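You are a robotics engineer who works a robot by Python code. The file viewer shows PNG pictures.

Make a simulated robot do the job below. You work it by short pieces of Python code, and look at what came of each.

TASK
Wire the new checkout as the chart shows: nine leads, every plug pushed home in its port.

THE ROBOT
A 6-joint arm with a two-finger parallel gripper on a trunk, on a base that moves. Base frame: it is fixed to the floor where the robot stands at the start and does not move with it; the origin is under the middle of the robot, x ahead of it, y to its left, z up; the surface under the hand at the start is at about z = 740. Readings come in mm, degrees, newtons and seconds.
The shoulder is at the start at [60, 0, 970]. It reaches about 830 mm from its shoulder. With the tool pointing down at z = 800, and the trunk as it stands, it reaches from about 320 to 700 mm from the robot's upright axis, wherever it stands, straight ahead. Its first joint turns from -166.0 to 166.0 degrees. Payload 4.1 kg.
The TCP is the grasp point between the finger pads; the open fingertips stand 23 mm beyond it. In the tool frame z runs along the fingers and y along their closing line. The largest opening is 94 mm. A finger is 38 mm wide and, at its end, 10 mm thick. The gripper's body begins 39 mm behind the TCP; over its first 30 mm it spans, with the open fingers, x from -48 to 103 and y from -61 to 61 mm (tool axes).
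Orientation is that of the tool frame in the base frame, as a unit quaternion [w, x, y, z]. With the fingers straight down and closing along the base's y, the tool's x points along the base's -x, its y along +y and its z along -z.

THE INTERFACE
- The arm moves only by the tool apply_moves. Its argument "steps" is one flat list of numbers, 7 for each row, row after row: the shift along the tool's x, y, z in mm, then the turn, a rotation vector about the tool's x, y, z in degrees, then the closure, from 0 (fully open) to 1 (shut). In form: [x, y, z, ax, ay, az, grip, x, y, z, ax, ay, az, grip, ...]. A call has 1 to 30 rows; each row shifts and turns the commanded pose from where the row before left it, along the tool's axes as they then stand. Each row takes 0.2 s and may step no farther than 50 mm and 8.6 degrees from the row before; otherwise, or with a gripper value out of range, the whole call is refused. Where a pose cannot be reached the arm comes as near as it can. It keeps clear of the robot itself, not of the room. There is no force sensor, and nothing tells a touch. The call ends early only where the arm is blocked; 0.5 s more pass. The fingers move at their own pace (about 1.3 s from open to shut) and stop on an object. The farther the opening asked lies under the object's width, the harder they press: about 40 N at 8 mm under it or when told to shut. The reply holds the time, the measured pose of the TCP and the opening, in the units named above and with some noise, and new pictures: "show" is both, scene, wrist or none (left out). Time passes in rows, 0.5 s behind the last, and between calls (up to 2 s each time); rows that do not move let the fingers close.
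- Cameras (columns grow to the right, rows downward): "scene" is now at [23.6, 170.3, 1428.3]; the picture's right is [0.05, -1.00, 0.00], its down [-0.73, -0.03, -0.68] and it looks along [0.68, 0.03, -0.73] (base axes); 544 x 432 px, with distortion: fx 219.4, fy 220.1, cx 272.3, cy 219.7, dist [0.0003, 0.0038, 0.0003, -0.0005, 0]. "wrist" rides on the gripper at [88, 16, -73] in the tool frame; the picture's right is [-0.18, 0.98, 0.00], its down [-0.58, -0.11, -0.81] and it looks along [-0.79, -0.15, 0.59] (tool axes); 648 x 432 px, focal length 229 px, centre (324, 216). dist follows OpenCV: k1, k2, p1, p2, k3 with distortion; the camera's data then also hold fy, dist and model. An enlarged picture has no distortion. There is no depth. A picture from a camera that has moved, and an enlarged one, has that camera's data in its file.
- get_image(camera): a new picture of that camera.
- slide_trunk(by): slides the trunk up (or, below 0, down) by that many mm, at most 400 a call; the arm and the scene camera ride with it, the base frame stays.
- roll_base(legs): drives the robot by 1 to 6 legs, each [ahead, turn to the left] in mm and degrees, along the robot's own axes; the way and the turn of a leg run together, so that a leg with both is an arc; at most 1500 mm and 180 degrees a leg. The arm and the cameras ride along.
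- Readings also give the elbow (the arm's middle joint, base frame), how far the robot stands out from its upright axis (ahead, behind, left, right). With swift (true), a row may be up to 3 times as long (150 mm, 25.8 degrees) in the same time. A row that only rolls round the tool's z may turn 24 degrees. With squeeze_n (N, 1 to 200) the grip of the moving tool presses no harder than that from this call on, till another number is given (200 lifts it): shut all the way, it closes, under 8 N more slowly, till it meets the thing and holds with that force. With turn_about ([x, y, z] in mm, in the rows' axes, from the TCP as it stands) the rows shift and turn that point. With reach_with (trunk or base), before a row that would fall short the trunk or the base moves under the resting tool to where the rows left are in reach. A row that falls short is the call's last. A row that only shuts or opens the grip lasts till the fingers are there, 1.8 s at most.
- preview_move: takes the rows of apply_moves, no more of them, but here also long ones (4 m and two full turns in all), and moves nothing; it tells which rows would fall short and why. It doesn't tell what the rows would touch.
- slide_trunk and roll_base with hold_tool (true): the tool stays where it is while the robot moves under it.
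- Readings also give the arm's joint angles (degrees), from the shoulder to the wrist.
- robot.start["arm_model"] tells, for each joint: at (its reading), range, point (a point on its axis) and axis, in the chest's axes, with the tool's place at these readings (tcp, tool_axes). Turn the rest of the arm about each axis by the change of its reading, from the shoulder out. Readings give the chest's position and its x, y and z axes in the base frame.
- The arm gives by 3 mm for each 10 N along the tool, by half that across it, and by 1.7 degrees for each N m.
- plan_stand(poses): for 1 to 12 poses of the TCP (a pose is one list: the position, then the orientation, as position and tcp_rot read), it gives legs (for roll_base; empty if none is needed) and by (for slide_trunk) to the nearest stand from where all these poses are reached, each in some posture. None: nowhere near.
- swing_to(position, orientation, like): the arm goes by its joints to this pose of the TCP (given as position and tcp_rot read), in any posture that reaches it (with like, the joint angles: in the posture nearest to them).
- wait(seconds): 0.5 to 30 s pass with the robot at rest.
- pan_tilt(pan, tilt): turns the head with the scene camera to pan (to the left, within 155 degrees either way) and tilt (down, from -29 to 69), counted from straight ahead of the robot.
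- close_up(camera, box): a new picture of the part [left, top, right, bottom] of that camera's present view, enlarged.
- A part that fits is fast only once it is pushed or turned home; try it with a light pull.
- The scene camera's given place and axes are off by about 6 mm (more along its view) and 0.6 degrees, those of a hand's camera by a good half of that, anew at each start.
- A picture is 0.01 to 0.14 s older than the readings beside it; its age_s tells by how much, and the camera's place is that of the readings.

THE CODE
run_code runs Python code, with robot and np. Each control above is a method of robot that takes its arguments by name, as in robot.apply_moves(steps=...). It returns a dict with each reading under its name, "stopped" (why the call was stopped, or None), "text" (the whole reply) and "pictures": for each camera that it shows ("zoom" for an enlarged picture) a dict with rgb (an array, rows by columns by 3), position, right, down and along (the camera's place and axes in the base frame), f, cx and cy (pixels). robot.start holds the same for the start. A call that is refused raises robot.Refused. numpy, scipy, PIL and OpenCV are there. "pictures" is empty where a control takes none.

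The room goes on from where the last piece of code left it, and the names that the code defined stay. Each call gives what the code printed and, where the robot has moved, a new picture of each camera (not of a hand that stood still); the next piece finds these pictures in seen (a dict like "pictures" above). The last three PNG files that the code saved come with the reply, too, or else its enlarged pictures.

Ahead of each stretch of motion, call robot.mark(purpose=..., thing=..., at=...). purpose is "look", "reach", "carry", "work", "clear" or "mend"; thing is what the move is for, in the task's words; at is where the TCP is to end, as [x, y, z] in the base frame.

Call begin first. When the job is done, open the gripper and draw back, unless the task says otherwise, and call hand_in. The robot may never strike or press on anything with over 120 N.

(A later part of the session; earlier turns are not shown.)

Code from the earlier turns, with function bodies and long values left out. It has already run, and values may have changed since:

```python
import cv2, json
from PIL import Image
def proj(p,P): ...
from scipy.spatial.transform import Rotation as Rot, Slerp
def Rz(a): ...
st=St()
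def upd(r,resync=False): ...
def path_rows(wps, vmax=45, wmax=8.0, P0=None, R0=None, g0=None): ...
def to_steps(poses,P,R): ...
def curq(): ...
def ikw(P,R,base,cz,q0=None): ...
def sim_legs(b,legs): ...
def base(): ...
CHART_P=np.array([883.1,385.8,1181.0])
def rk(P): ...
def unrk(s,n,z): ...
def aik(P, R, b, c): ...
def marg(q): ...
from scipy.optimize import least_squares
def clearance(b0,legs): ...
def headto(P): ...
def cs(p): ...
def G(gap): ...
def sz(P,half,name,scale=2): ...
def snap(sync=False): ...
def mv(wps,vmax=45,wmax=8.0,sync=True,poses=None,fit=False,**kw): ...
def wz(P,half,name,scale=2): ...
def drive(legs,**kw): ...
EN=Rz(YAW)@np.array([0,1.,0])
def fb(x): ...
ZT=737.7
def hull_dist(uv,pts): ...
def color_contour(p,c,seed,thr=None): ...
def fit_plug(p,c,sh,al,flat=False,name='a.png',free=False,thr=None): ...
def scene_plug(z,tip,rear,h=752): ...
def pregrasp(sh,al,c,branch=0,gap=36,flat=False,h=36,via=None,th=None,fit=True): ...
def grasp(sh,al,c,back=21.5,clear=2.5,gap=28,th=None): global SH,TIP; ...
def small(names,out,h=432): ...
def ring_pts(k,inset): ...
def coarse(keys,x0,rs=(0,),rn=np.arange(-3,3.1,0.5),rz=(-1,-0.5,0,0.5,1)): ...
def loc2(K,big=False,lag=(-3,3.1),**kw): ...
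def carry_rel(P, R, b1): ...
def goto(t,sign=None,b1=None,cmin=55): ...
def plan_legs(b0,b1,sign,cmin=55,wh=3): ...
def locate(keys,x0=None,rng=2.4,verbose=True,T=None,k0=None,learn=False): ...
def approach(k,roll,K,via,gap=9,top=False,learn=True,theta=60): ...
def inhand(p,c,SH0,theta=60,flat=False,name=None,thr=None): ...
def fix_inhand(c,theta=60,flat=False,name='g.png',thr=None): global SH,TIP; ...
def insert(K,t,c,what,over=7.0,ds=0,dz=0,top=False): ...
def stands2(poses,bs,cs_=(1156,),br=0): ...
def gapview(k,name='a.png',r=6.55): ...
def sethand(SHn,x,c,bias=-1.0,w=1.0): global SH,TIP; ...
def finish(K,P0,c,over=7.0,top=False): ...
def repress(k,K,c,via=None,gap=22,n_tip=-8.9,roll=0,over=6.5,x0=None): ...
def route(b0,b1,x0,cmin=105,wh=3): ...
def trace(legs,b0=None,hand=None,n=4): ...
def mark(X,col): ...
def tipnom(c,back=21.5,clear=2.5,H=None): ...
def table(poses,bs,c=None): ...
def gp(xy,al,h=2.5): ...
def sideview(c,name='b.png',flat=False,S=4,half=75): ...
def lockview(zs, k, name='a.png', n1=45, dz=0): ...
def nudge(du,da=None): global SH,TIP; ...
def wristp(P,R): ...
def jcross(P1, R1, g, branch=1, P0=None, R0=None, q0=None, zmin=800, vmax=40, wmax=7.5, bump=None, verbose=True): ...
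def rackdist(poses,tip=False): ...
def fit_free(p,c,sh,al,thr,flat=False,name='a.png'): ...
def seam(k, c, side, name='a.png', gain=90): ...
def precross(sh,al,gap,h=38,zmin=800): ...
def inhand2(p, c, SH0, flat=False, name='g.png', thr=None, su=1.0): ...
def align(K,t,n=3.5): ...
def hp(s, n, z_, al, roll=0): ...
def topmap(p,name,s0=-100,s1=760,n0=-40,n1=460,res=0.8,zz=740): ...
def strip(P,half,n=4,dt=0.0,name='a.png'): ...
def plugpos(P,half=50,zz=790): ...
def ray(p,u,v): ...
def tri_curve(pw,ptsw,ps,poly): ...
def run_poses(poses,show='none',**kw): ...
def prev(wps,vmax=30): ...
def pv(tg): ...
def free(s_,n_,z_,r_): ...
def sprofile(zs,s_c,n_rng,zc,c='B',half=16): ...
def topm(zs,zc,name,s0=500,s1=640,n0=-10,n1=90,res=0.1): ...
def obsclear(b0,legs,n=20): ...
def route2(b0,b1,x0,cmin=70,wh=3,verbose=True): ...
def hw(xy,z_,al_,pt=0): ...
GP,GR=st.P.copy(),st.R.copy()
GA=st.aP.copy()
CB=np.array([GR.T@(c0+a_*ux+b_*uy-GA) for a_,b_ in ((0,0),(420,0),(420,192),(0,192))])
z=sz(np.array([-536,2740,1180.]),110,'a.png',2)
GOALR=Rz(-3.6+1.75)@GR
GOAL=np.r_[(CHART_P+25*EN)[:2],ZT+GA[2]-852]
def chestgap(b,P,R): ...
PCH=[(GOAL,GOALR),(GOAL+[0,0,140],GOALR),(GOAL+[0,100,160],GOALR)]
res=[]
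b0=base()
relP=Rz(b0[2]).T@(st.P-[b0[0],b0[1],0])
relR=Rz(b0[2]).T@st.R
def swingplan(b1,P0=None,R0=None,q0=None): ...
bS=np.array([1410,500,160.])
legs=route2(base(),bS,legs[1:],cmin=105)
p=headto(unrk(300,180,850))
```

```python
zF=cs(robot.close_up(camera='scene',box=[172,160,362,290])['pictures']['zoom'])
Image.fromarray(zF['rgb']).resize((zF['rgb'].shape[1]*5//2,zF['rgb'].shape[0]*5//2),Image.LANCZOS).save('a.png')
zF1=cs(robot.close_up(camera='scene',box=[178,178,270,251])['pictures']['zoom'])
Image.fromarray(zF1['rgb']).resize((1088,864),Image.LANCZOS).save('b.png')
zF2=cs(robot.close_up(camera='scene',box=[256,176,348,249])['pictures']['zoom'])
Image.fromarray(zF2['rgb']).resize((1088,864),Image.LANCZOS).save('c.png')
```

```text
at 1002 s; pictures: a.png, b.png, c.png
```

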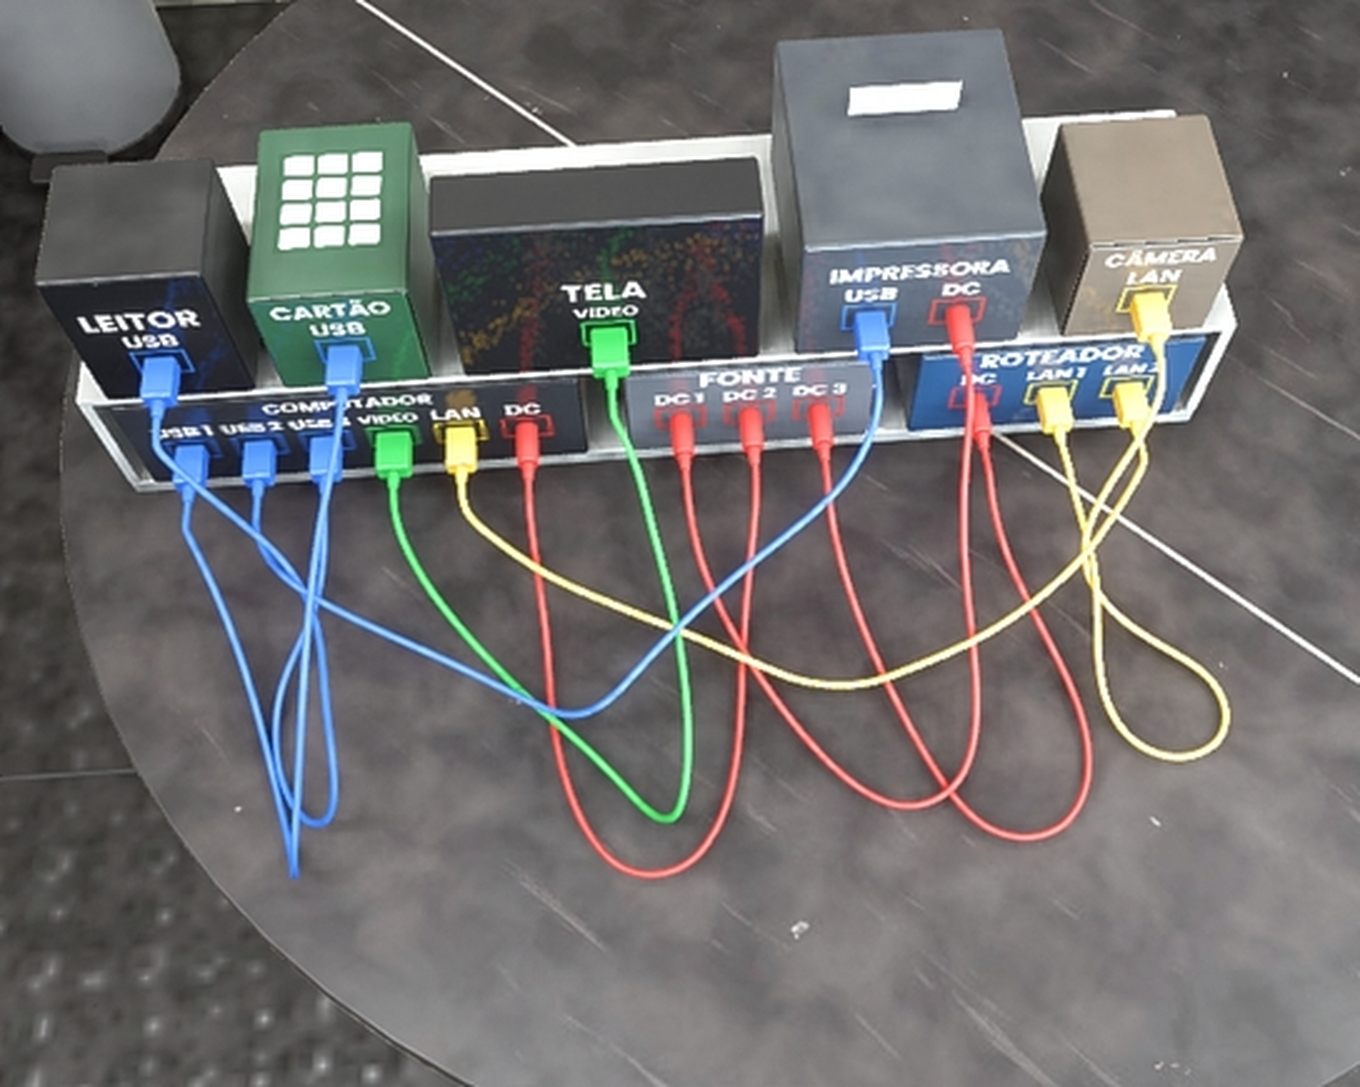

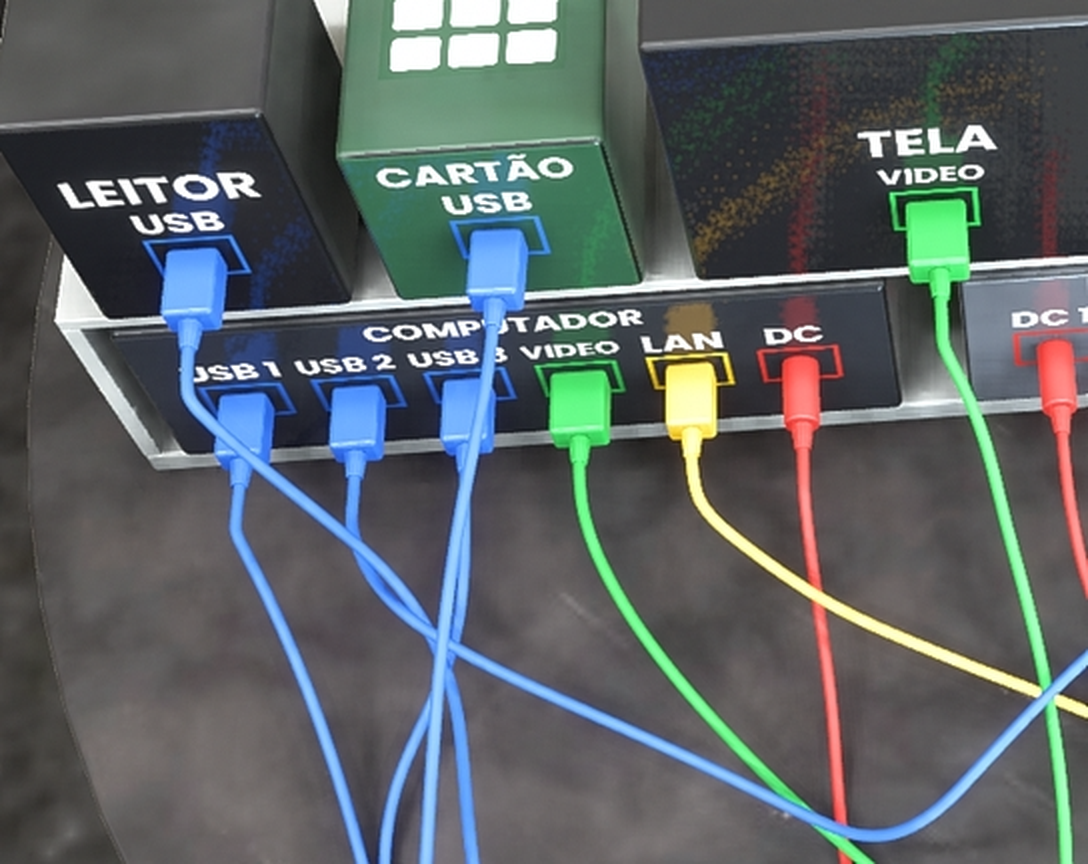

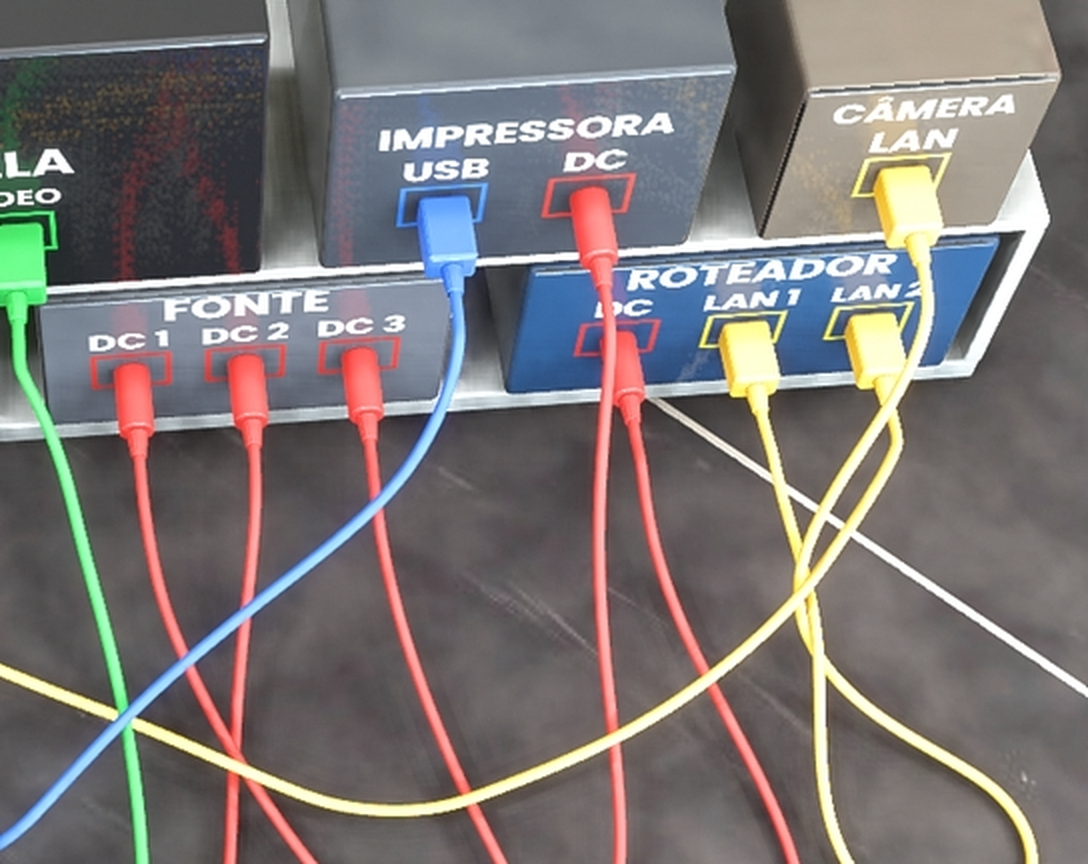

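```python
r=drive(legs[:1])
legs=route2(base(),bS,legs[1:],cmin=95)
b1=sim_legs(base(),legs); swingplan(b1); trace(legs,hand=relP[:2],n=3)
```

```text
t 1007.2 base [1595.5, 280.1, 103.1] pos [1470.6, 797.5, 1375.9] None ['cut short: leg 1']
refit n=1 [ 0.07  0.44 -0.46 -0.04 -0.14 -0.06]
legs [[299, 55.7]] end [1407.16  497.14  158.8 ] clear (122, 148) 242
[1407.  497.  159.] rows 29 margin 14 chest 102 min n 109 (121, 169) [-44.  28.  80. -27.  87.  31.]
[1558.  372.  122.] corners x 1195.0 1920.0 y 13.0 730.0 hand (array([1277.,  825.]), array([633., 597.]))
[1493.  447.  140.] corners x 1124.0 1861.0 y 77.0 817.0 hand (array([1082.,  787.]), array([441., 548.]))
[1407.  497.  159.] corners x 1072.0 1743.0 y 155.0 840.0 hand (array([910., 689.]), array([275., 439.]))
at 1007 s; pictures: scene, wrist
```

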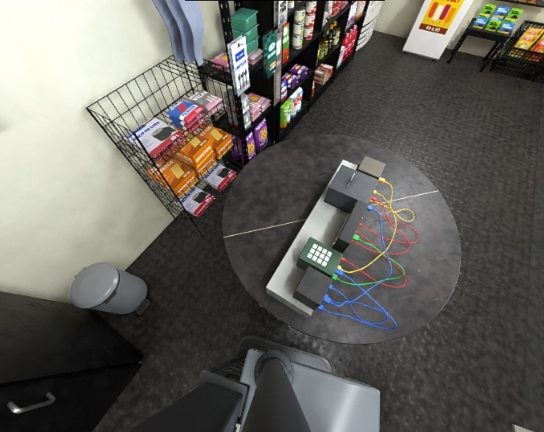

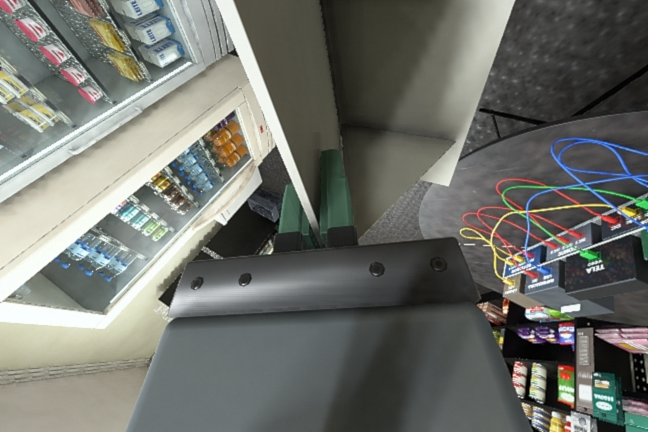

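```python
r=drive(legs)
p=headto(unrk(330,120,830))
wp=swingplan(base(),st.P,st.R)
ps=path_rows(wp[:2],35,5)
r=robot.preview_move(steps=to_steps(ps[:30],st.P,st.R)); print(r['text']); assert 'every row' in r['text']
print([ (round(min(rk(P+R@c_)[1] for c_ in CB)),round(min((P+R@c_)[2] for c_ in CB))) for P,R,g in ps])
zR=sz(unrk(330,100,830),85,'b.png',2)
mv([],poses=ps)
z=sz(unrk(330,120,830),95,'a.png',2)
```

```text
t 1010.6 base [1399.3, 507.0, 158.8] pos [901.9, 695.6, 1375.2] None []
refit n=1 [-1.17  0.15 -0.57  0.11 -0.05 -0.03]
[1399.  507.  159.] rows 29 margin 13 chest 94 min n 109 (116, 176) [-45.  28.  81. -26.  87.  32.]
every row is in reach
[(222, 930), (212, 927), (205, 924), (198, 921), (193, 918), (189, 915), (186, 912), (185, 909), (185, 906), (185, 903), (177, 897), (170, 891), (163, 885), (156, 879), (149, 873)]
t 1016.6 P [ 884.6   450.75 1313.96] err [ 0.93 -0.9   2.09] [-0.47 -0.14 -0.1 ] gap 2.8 J [-40.5  23.1  65.2 -27.8 102.6  19.3]
at 1017 s; pictures: scene, wrist, b.png, a.png
```

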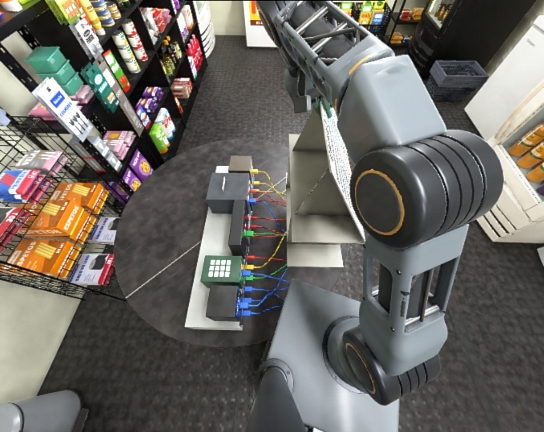

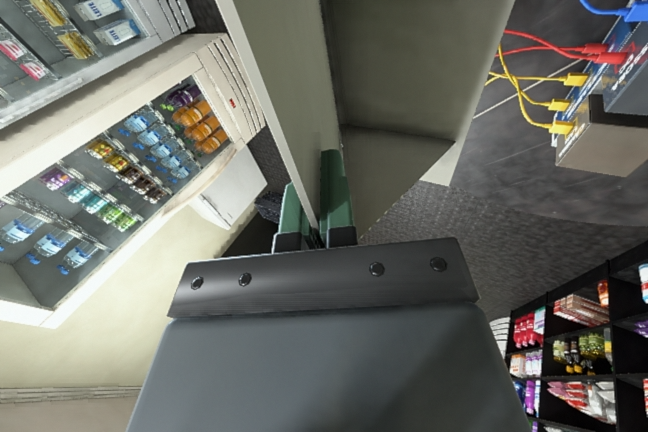

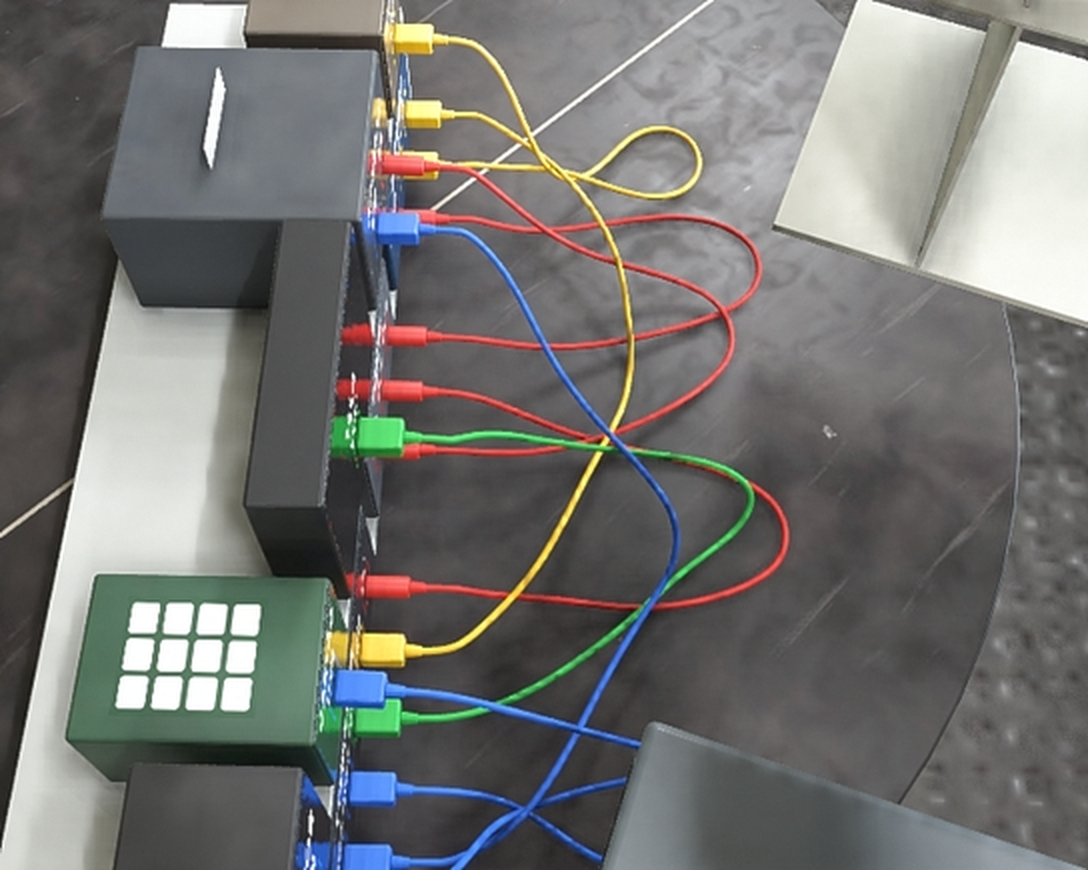

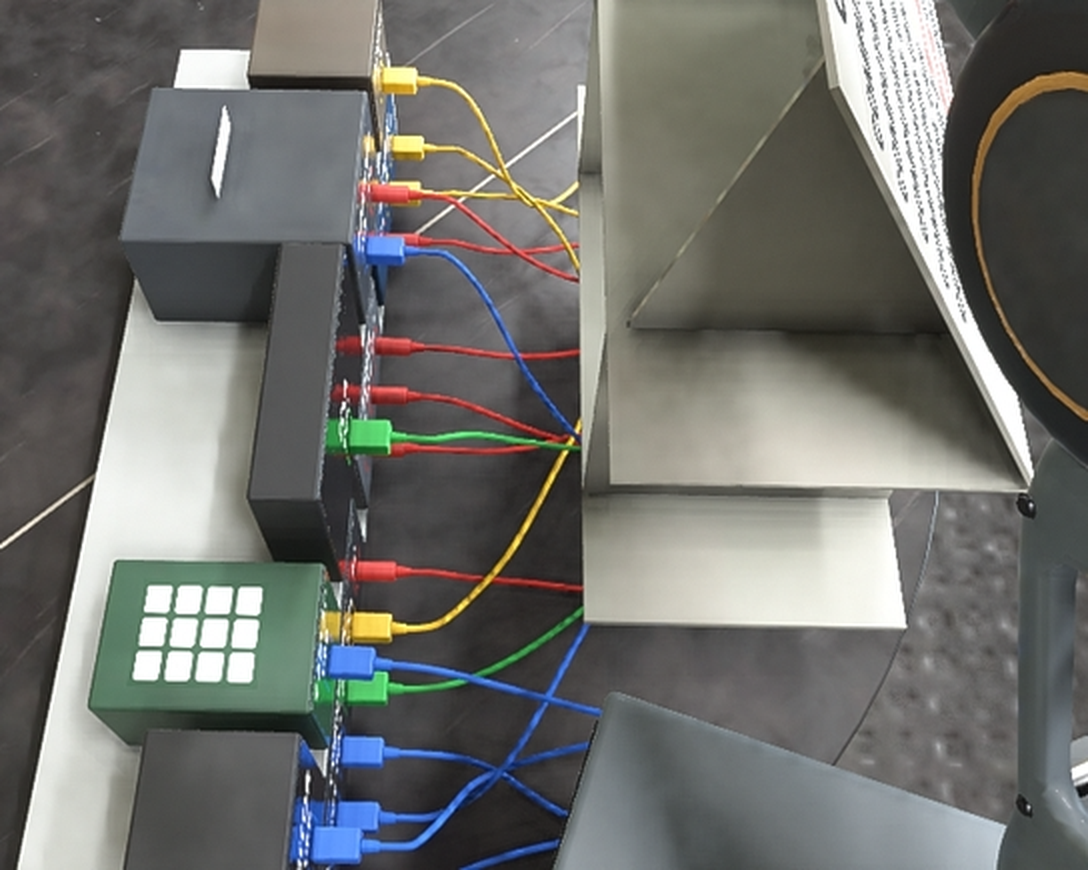

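```python
mv([(GOAL+[0,24,70],GOALR,1.0,14),(GOAL+[0,13,30],GOALR,1.0,8)],sync=False)
z=sz(unrk(330,100,800),85,'a.png',2)
```

```text
t 1019.1 P [ 884.6   423.75 1208.96] err [-0.03  0.01 -0.68] [-0.22 -0.1  -0.09] gap 2.8 J [-43.5  25.5  79.9 -26.6  88.8  29.7]
at 1019 s; pictures: scene, wrist, a.png
```

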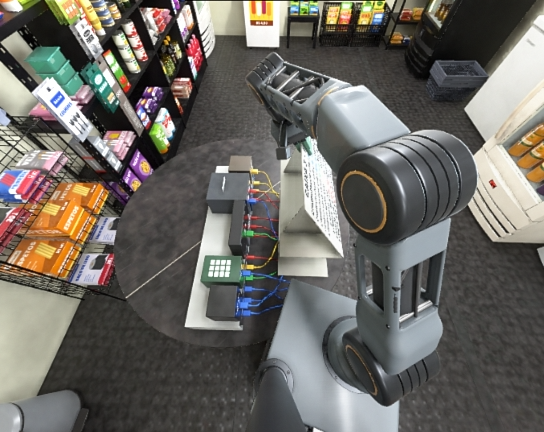

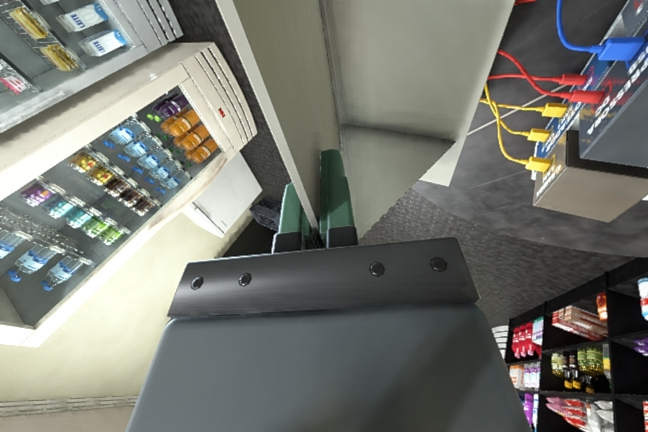

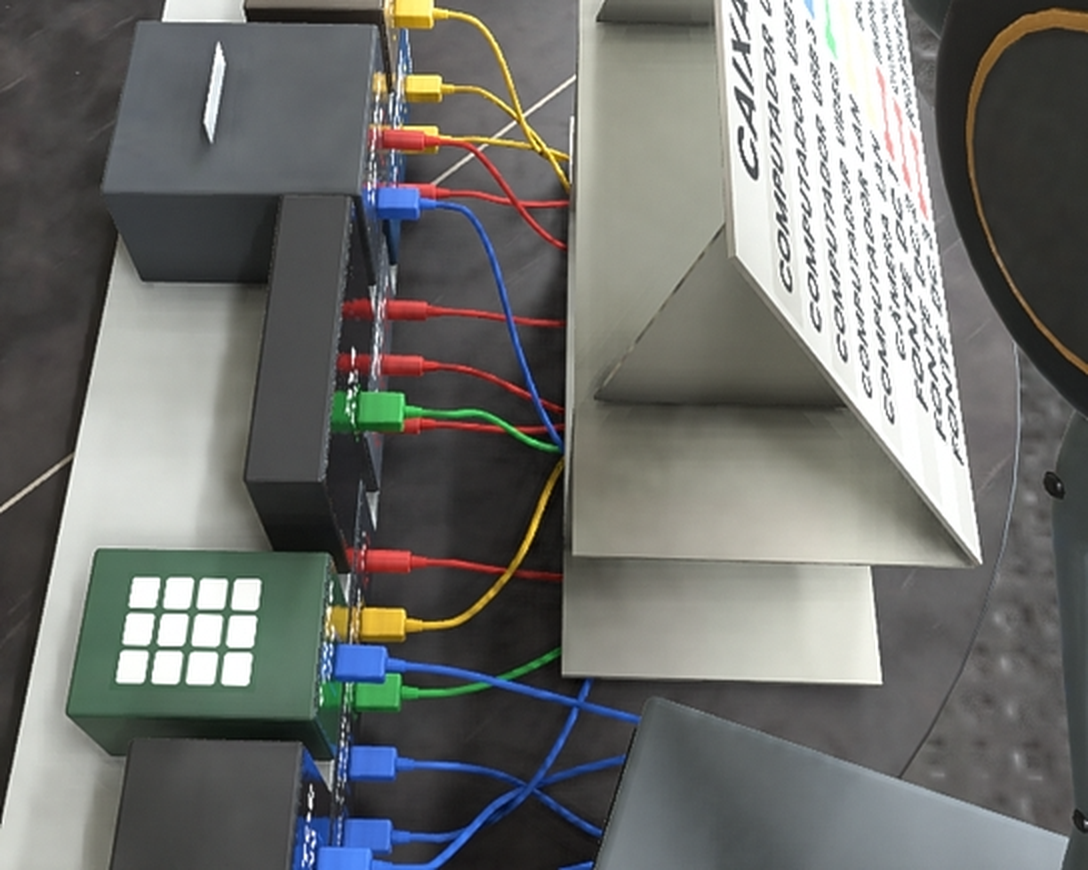

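```python
mv([(GOAL+[0,4,15],GOALR,1.0,4)],sync=False)
e15=st.e.copy()
z=sz(unrk(330,100,800),85,'b.png',2)
if st.e[2]<1.0:
    mv([(GOAL+[0,0,9],GOALR,1.0,2.5)],sync=False)
z=sz(unrk(330,100,800),85,'a.png',2)
```

```text
t 1020.6 P [ 884.6   414.75 1193.96] err [ 0.76 -0.01  1.32] [0.06 0.02 0.04] gap 2.8 J [-44.5  26.5  81.  -26.6  87.4  31.6]
at 1021 s; pictures: scene, wrist, b.png, a.png
```

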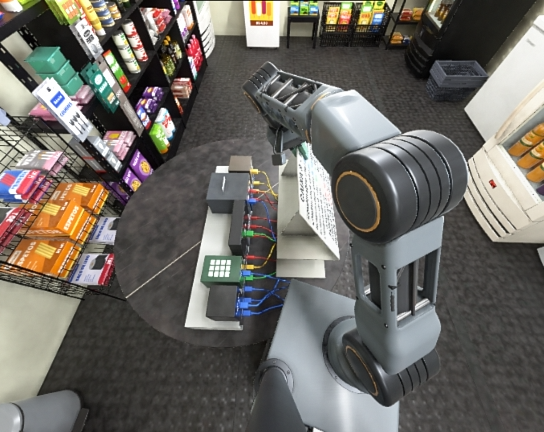

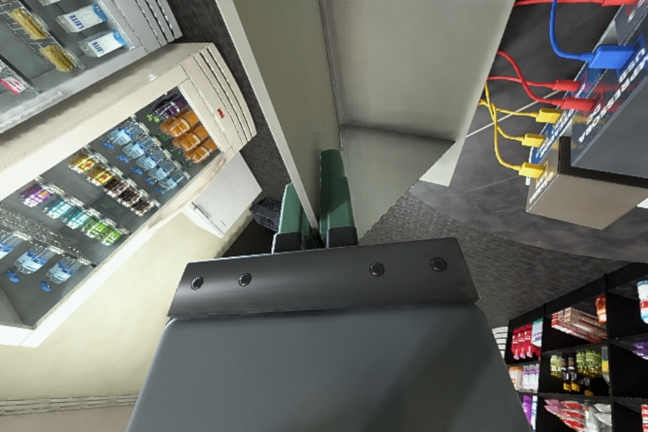

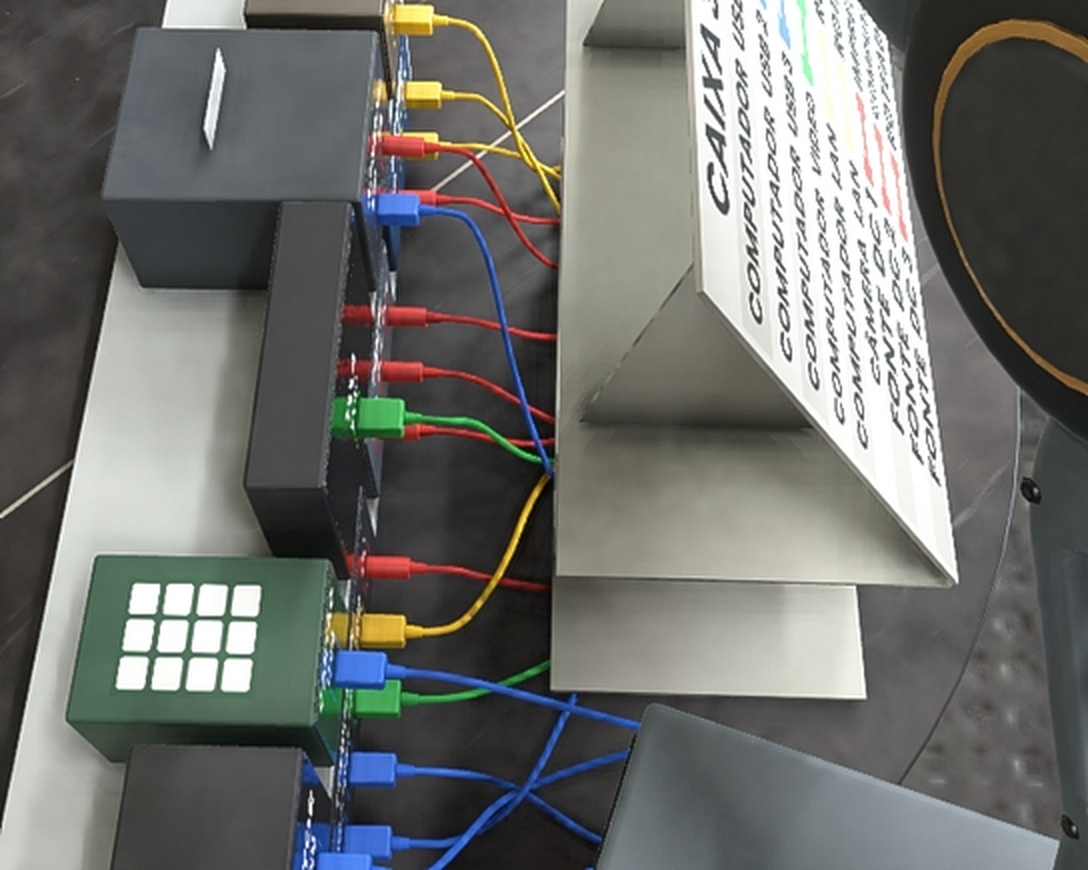

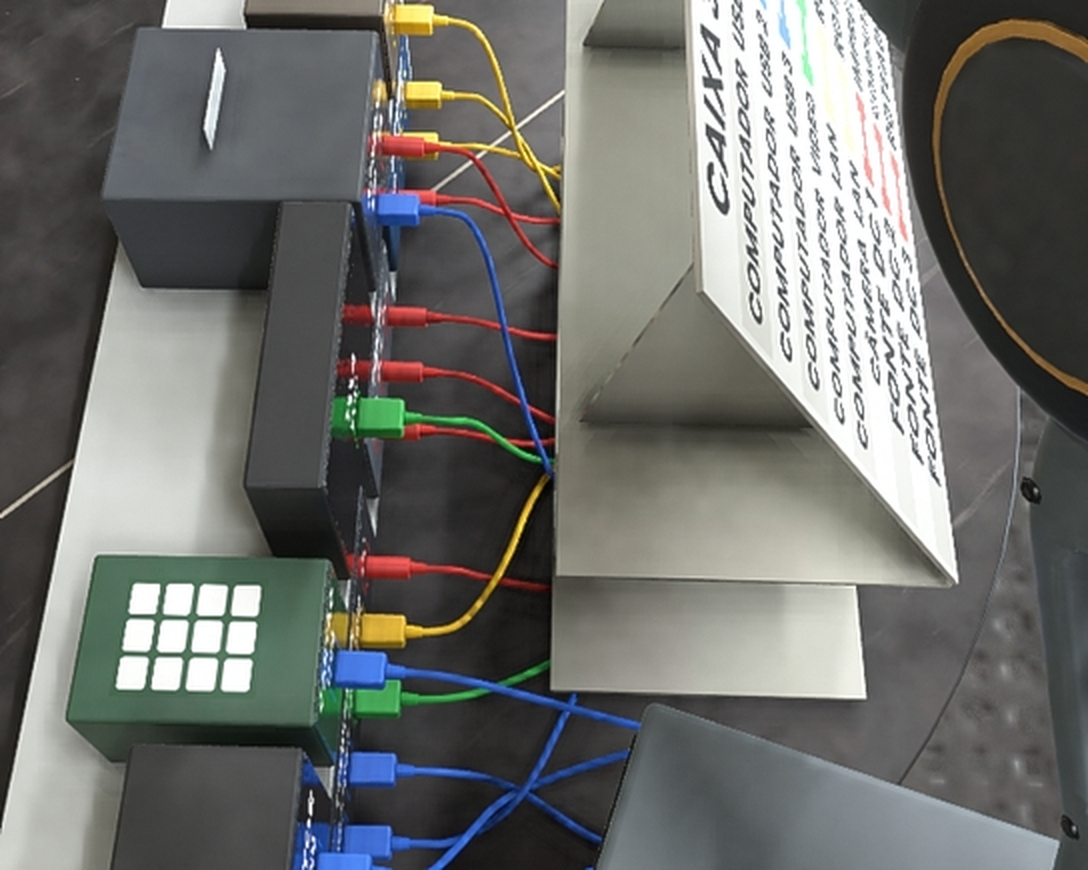

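```python
a0=st.aP.copy()
mv([(GOAL+[0,0,11],GOALR,1.0,2.5)],sync=False)
print(st.aP-a0)
z=sz(unrk(330,120,760),40,'a.png',2)
z2=sz(unrk(476,205,745),36,'b.png',2)
```

```text
t 1021.7 P [ 884.6   410.75 1189.96] err [1.71 0.26 2.52] [ 0.47 -0.04 -0.06] gap 2.8 J [-45.   27.   80.7 -26.9  87.6  32.1]
[ 0.95 -3.73 -2.8 ]
at 1022 s; pictures: scene, wrist, a.png, b.png
```

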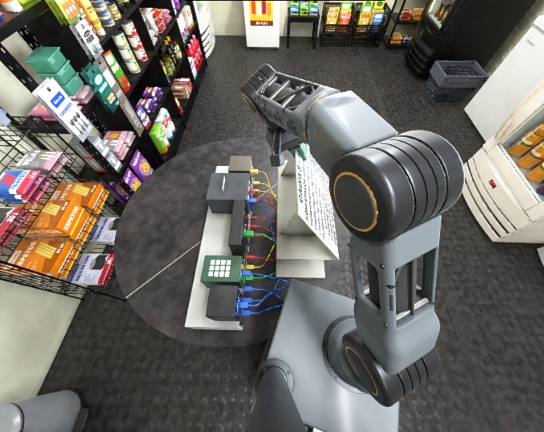

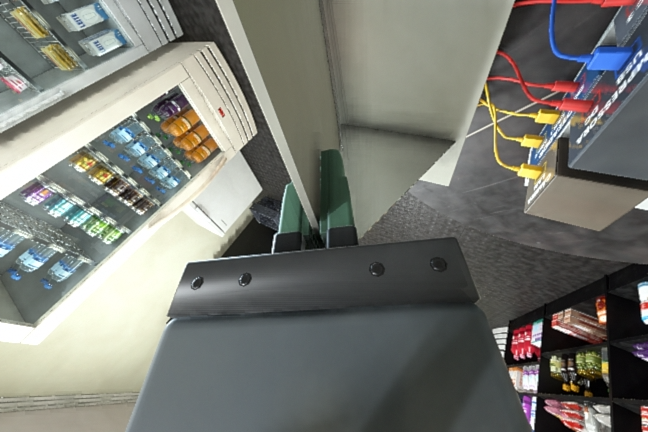

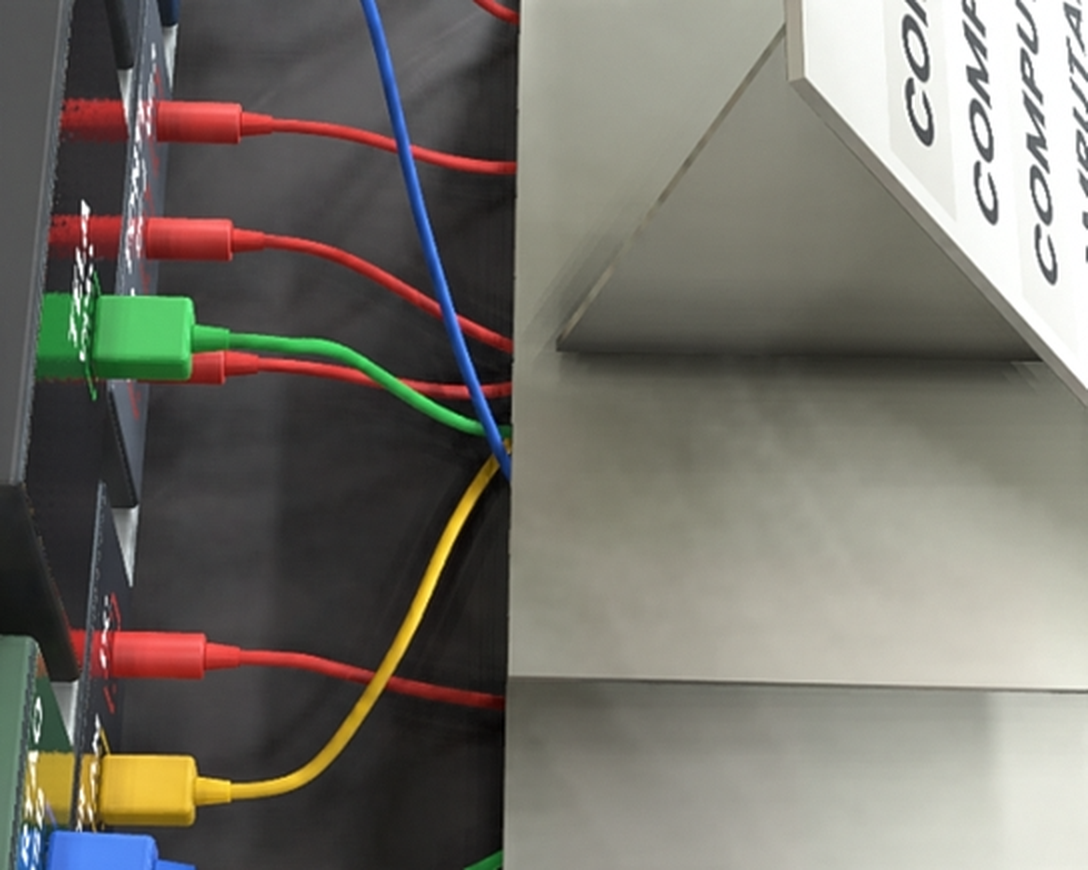

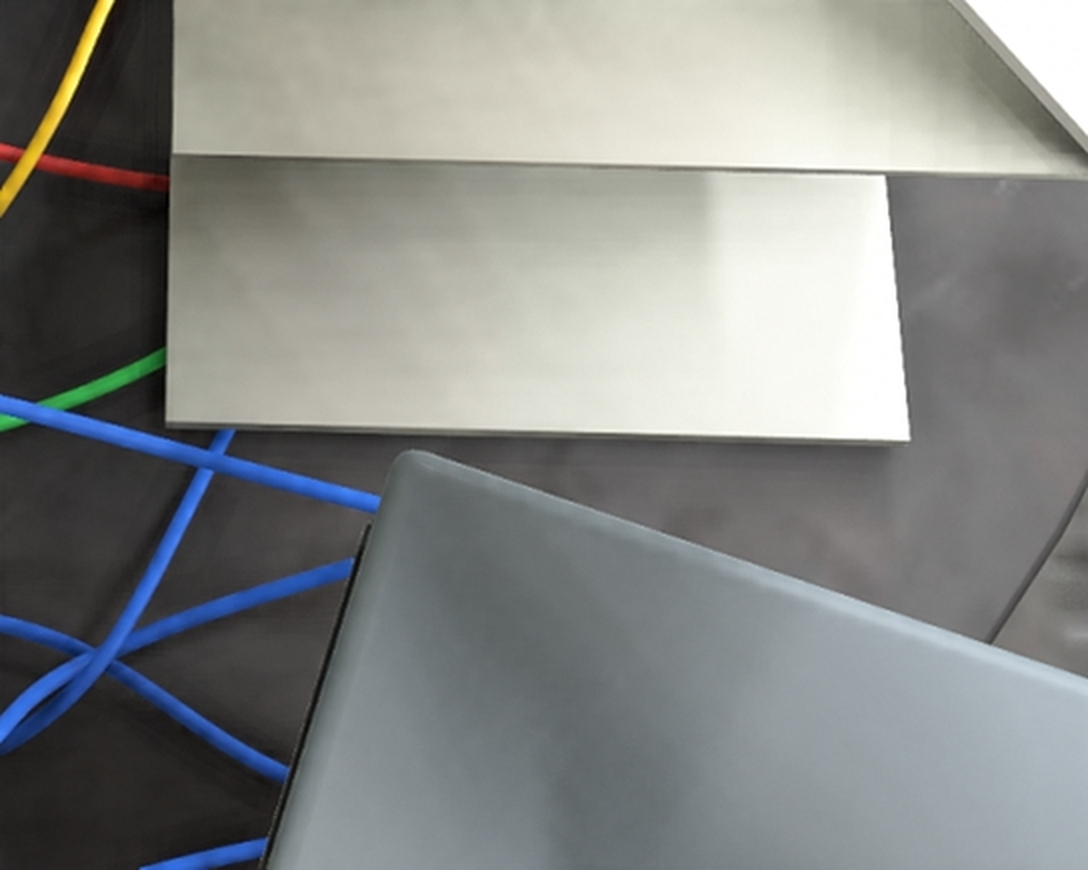

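```python
robot.mark(purpose='clear', thing='the chart stand', at=[float(v) for v in st.P-90*st.R[:,2]])
mv([(st.P+[0,1,0.5],None,G(20)),(st.P+[0,4,0.5],None,G(48))],sync=False)
upd(robot.wait(seconds=1.0)); snap(False); print(st.e,st.er)
w=wz(st.P,80,'b.png',1)
z=sz(unrk(300,150,900),110,'a.png',2)
```

```text
t 1022.6 P [ 884.6   414.75 1190.46] err [1.55 1.71 0.8 ] [0.   0.06 0.08] gap 48.4 J [-44.5  26.6  81.4 -26.6  86.8  31.7]
[1.56 1.74 0.81] [0.01 0.06 0.08]
at 1024 s; pictures: scene, wrist, b.png, a.png
```

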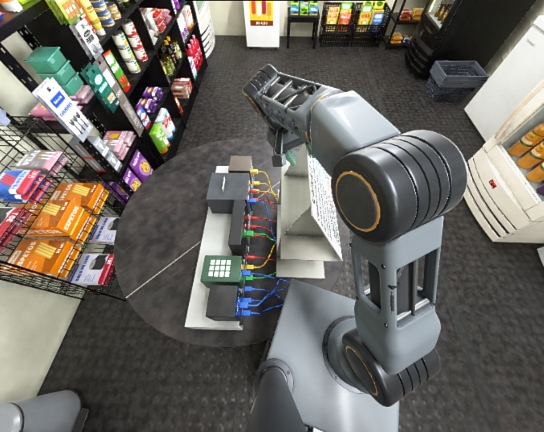

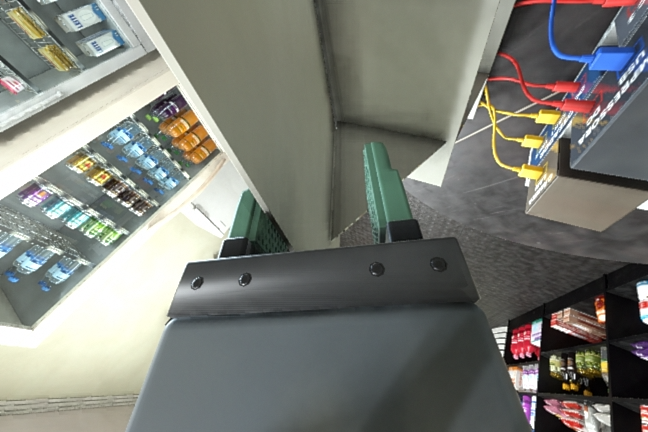

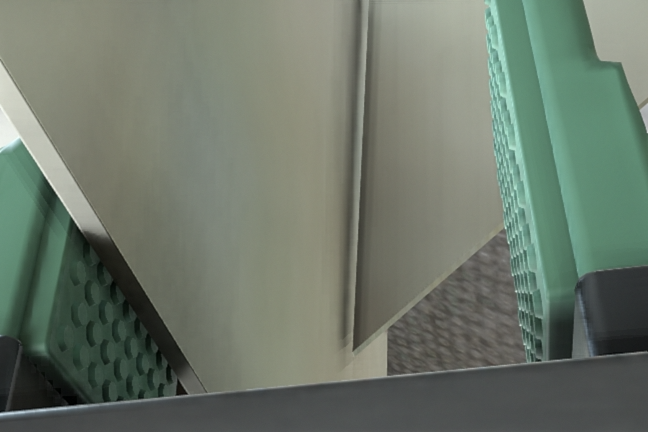

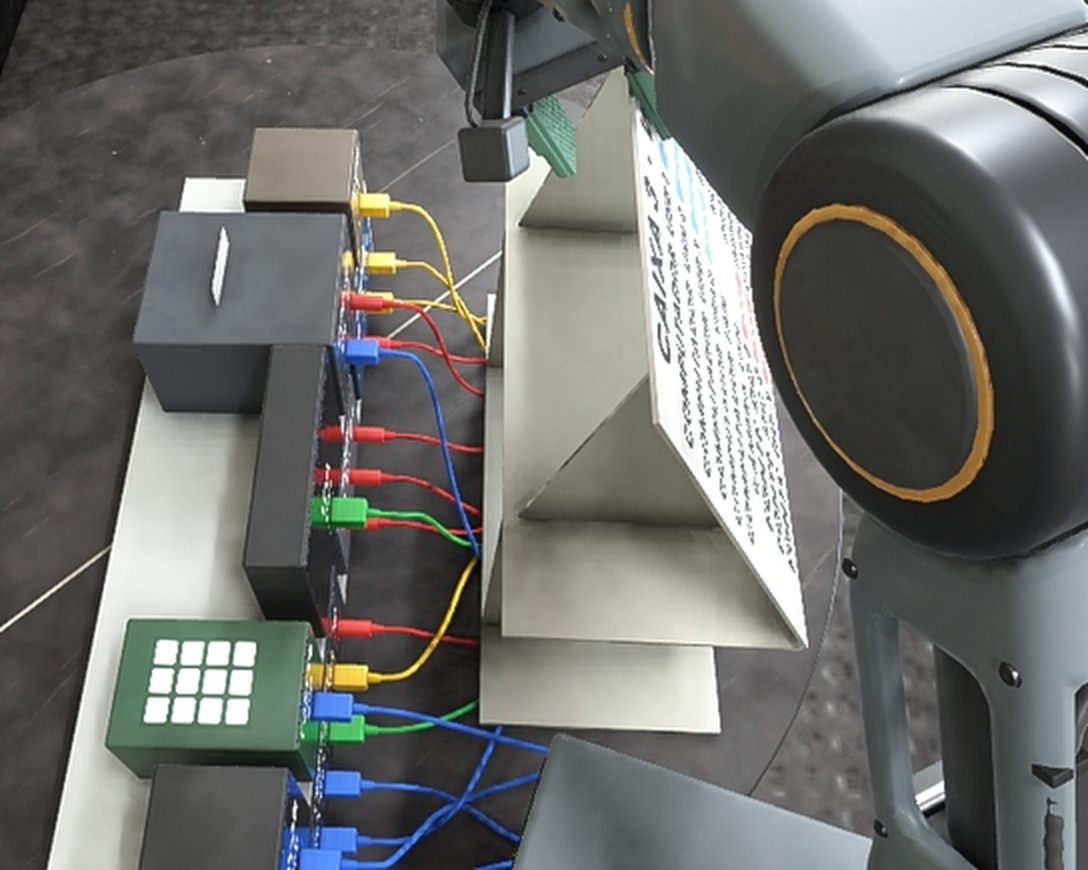

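```python
mv([(st.P,None,G(70)),(st.P,None,0.0)],sync=False)
upd(robot.wait(seconds=1.0)); snap(False); print(st.e,st.er)
w=wz(st.P,130,'b.png',1)
z=sz(unrk(400,200,950),100,'a.png',2)
```

```text
t 1025.0 P [ 884.6   414.75 1190.46] err [1.46 1.44 0.56] [ 0.09 -0.    0.06] gap 93.8 J [-44.5  26.6  81.4 -26.7  86.9  31.7]
[1.46 1.44 0.61] [ 0.09 -0.    0.06]
at 1026 s; pictures: scene, wrist, b.png, a.png
```

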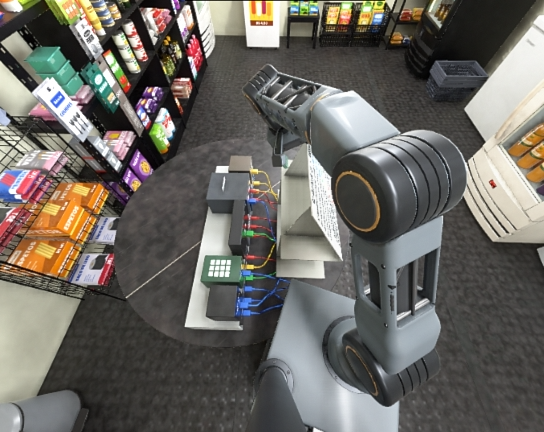

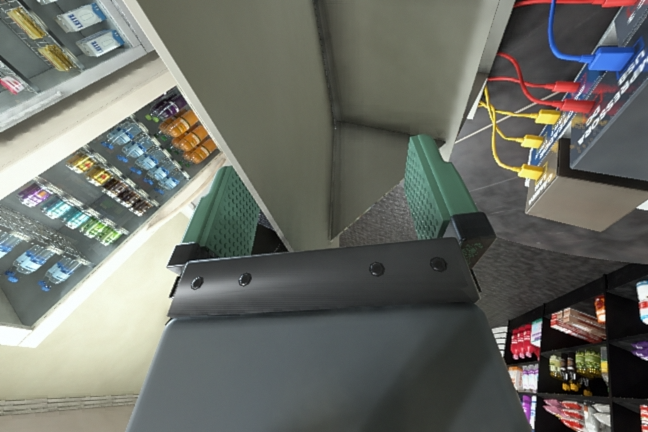

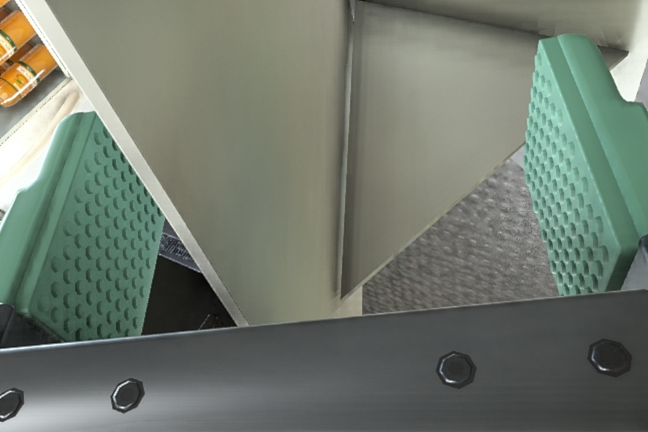

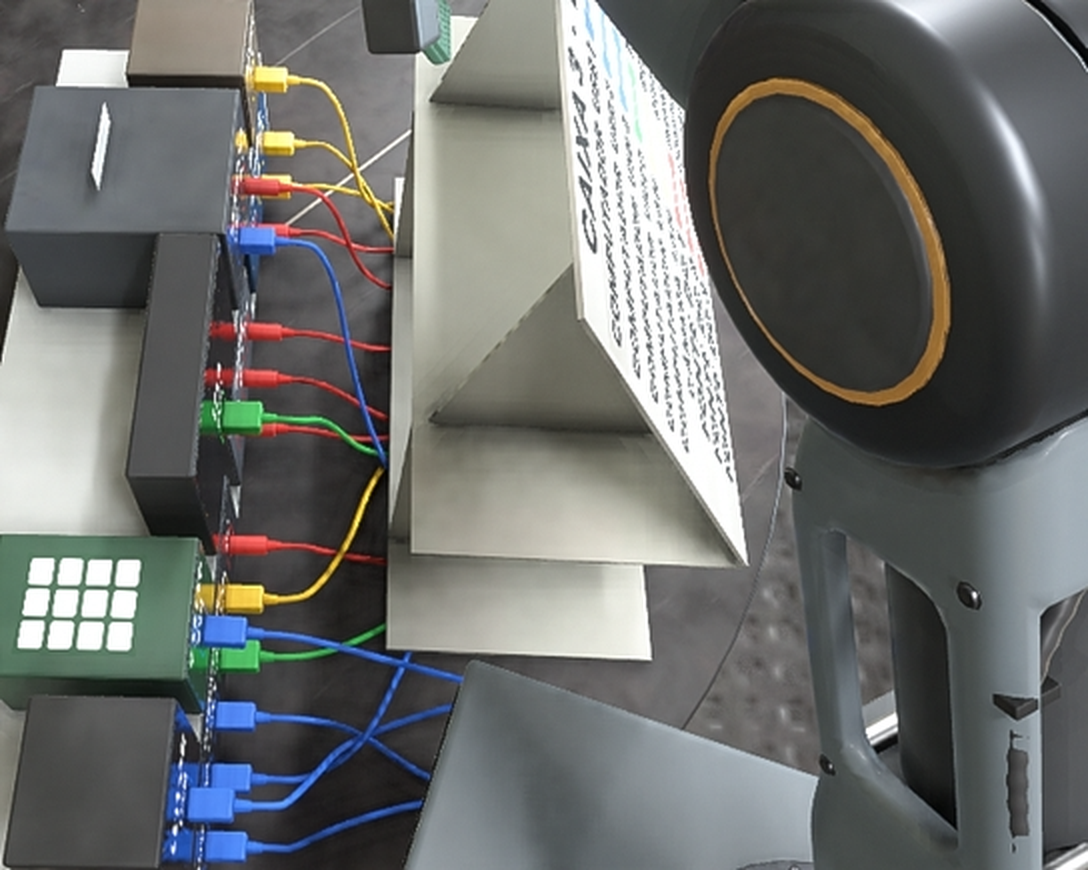

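```python
Mdl=np.array([[420,0,3],[420,192,3],[420,0,201],[420,188,204],[420,38,465],[0,0,3],[0,0,201]],float)
obs=np.array([[388,648],[651,659],[412,553],[747,565],[581,319],[396,178],[416,17]])/2
def chartfit(z,Mdl,obs,x0):
    def f(x):
        Rr=Rz(-3.6)@Rot.from_rotvec(np.radians(x[3:])).as_matrix(); return (proj(z,Mdl@Rr.T+x[:3])-obs).ravel()
    s=least_squares(f,x0); x=s.x; print('res',np.round(s.fun,1)); return x[:3],Rz(-3.6)@Rot.from_rotvec(np.radians(x[3:])).as_matrix(),x
# where it stood at the start, from the hand's pose when it was first gripped
O0=np.r_[CHART_P[:2],ZT+GA[2]-852]+GOALR@CB[0]; R00=Rz(-3.6)
O1,R1_,x=chartfit(z,Mdl,obs,np.r_[O0,0,0,0]); print(rk(O0),rk(O1),x[3:])
for nm,q in (('base centre',[210,96,0]),('centre of mass',[210,101,200]),('box centre',[210,96,232]),('board centre',[210,113,335]),('top edge',[210,38,465])):
    d=O1+R1_@q-(O0+R00@q); print(nm,d.round(),round(np.linalg.norm(d)))
# the same from the first pictures of the room
print([rk(np.r_[c_,738]).round() for c_ in ((684,529),(673,340),(1084,312))])
S0_=cs(robot.start['pictures']['scene'])
print(proj(S0_,np.array([O0+R00@q for q in ([0,0,0],[0,192,0],[420,0,0],[0,0,201],[0,188,204],[0,38,465],[420,38,465])])))
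im=Image.fromarray(robot.start['pictures']['scene']['rgb']).resize((544*4,432*4),Image.BICUBIC); im=np.array(im)
for q in ([0,0,0],[0,192,0],[420,0,0],[0,0,201],[420,0,201],[0,188,204],[0,38,465],[420,38,465]):
    u,v=proj(S0_,O0+R00@q)*4; cv2.circle(im,(int(u),int(v)),4,(255,0,255),-1)
u,v=proj(S0_,O0+R00@[210,96,232])*4
Image.fromarray(im).crop((int(u-400),int(max(v-420,0)),int(u+400),int(v+420))).save('a.png')
```

```text
res [-0.   0.3  1.5  0.3  1.3  0.1 -2.6  0.4  0.1 -0.2 -0.5  0.2  0.3 -1.1]
[ 56.19  85.2  737.7 ] [ 54.73 109.11 750.22] [-3.5   0.29  0.24]
base centre [-0. 25.  6.] 25
centre of mass [ 1. 37.  5.] 37
box centre [ 2. 39.  5.] 39
board centre [ 2. 45.  4.] 45
top edge [ 4. 53.  8.] 54
[array([ 59., 266., 738.]), array([ 60.,  77., 738.]), array([472.,  74., 738.])]
[[239.52 218.64]
 [196.84 215.17]
 [255.2  164.89]
 [233.58 181.08]
 [184.18 177.05]
 [208.3  104.02]
 [239.62  66.36]]
at 1026 s; pictures: a.png
```

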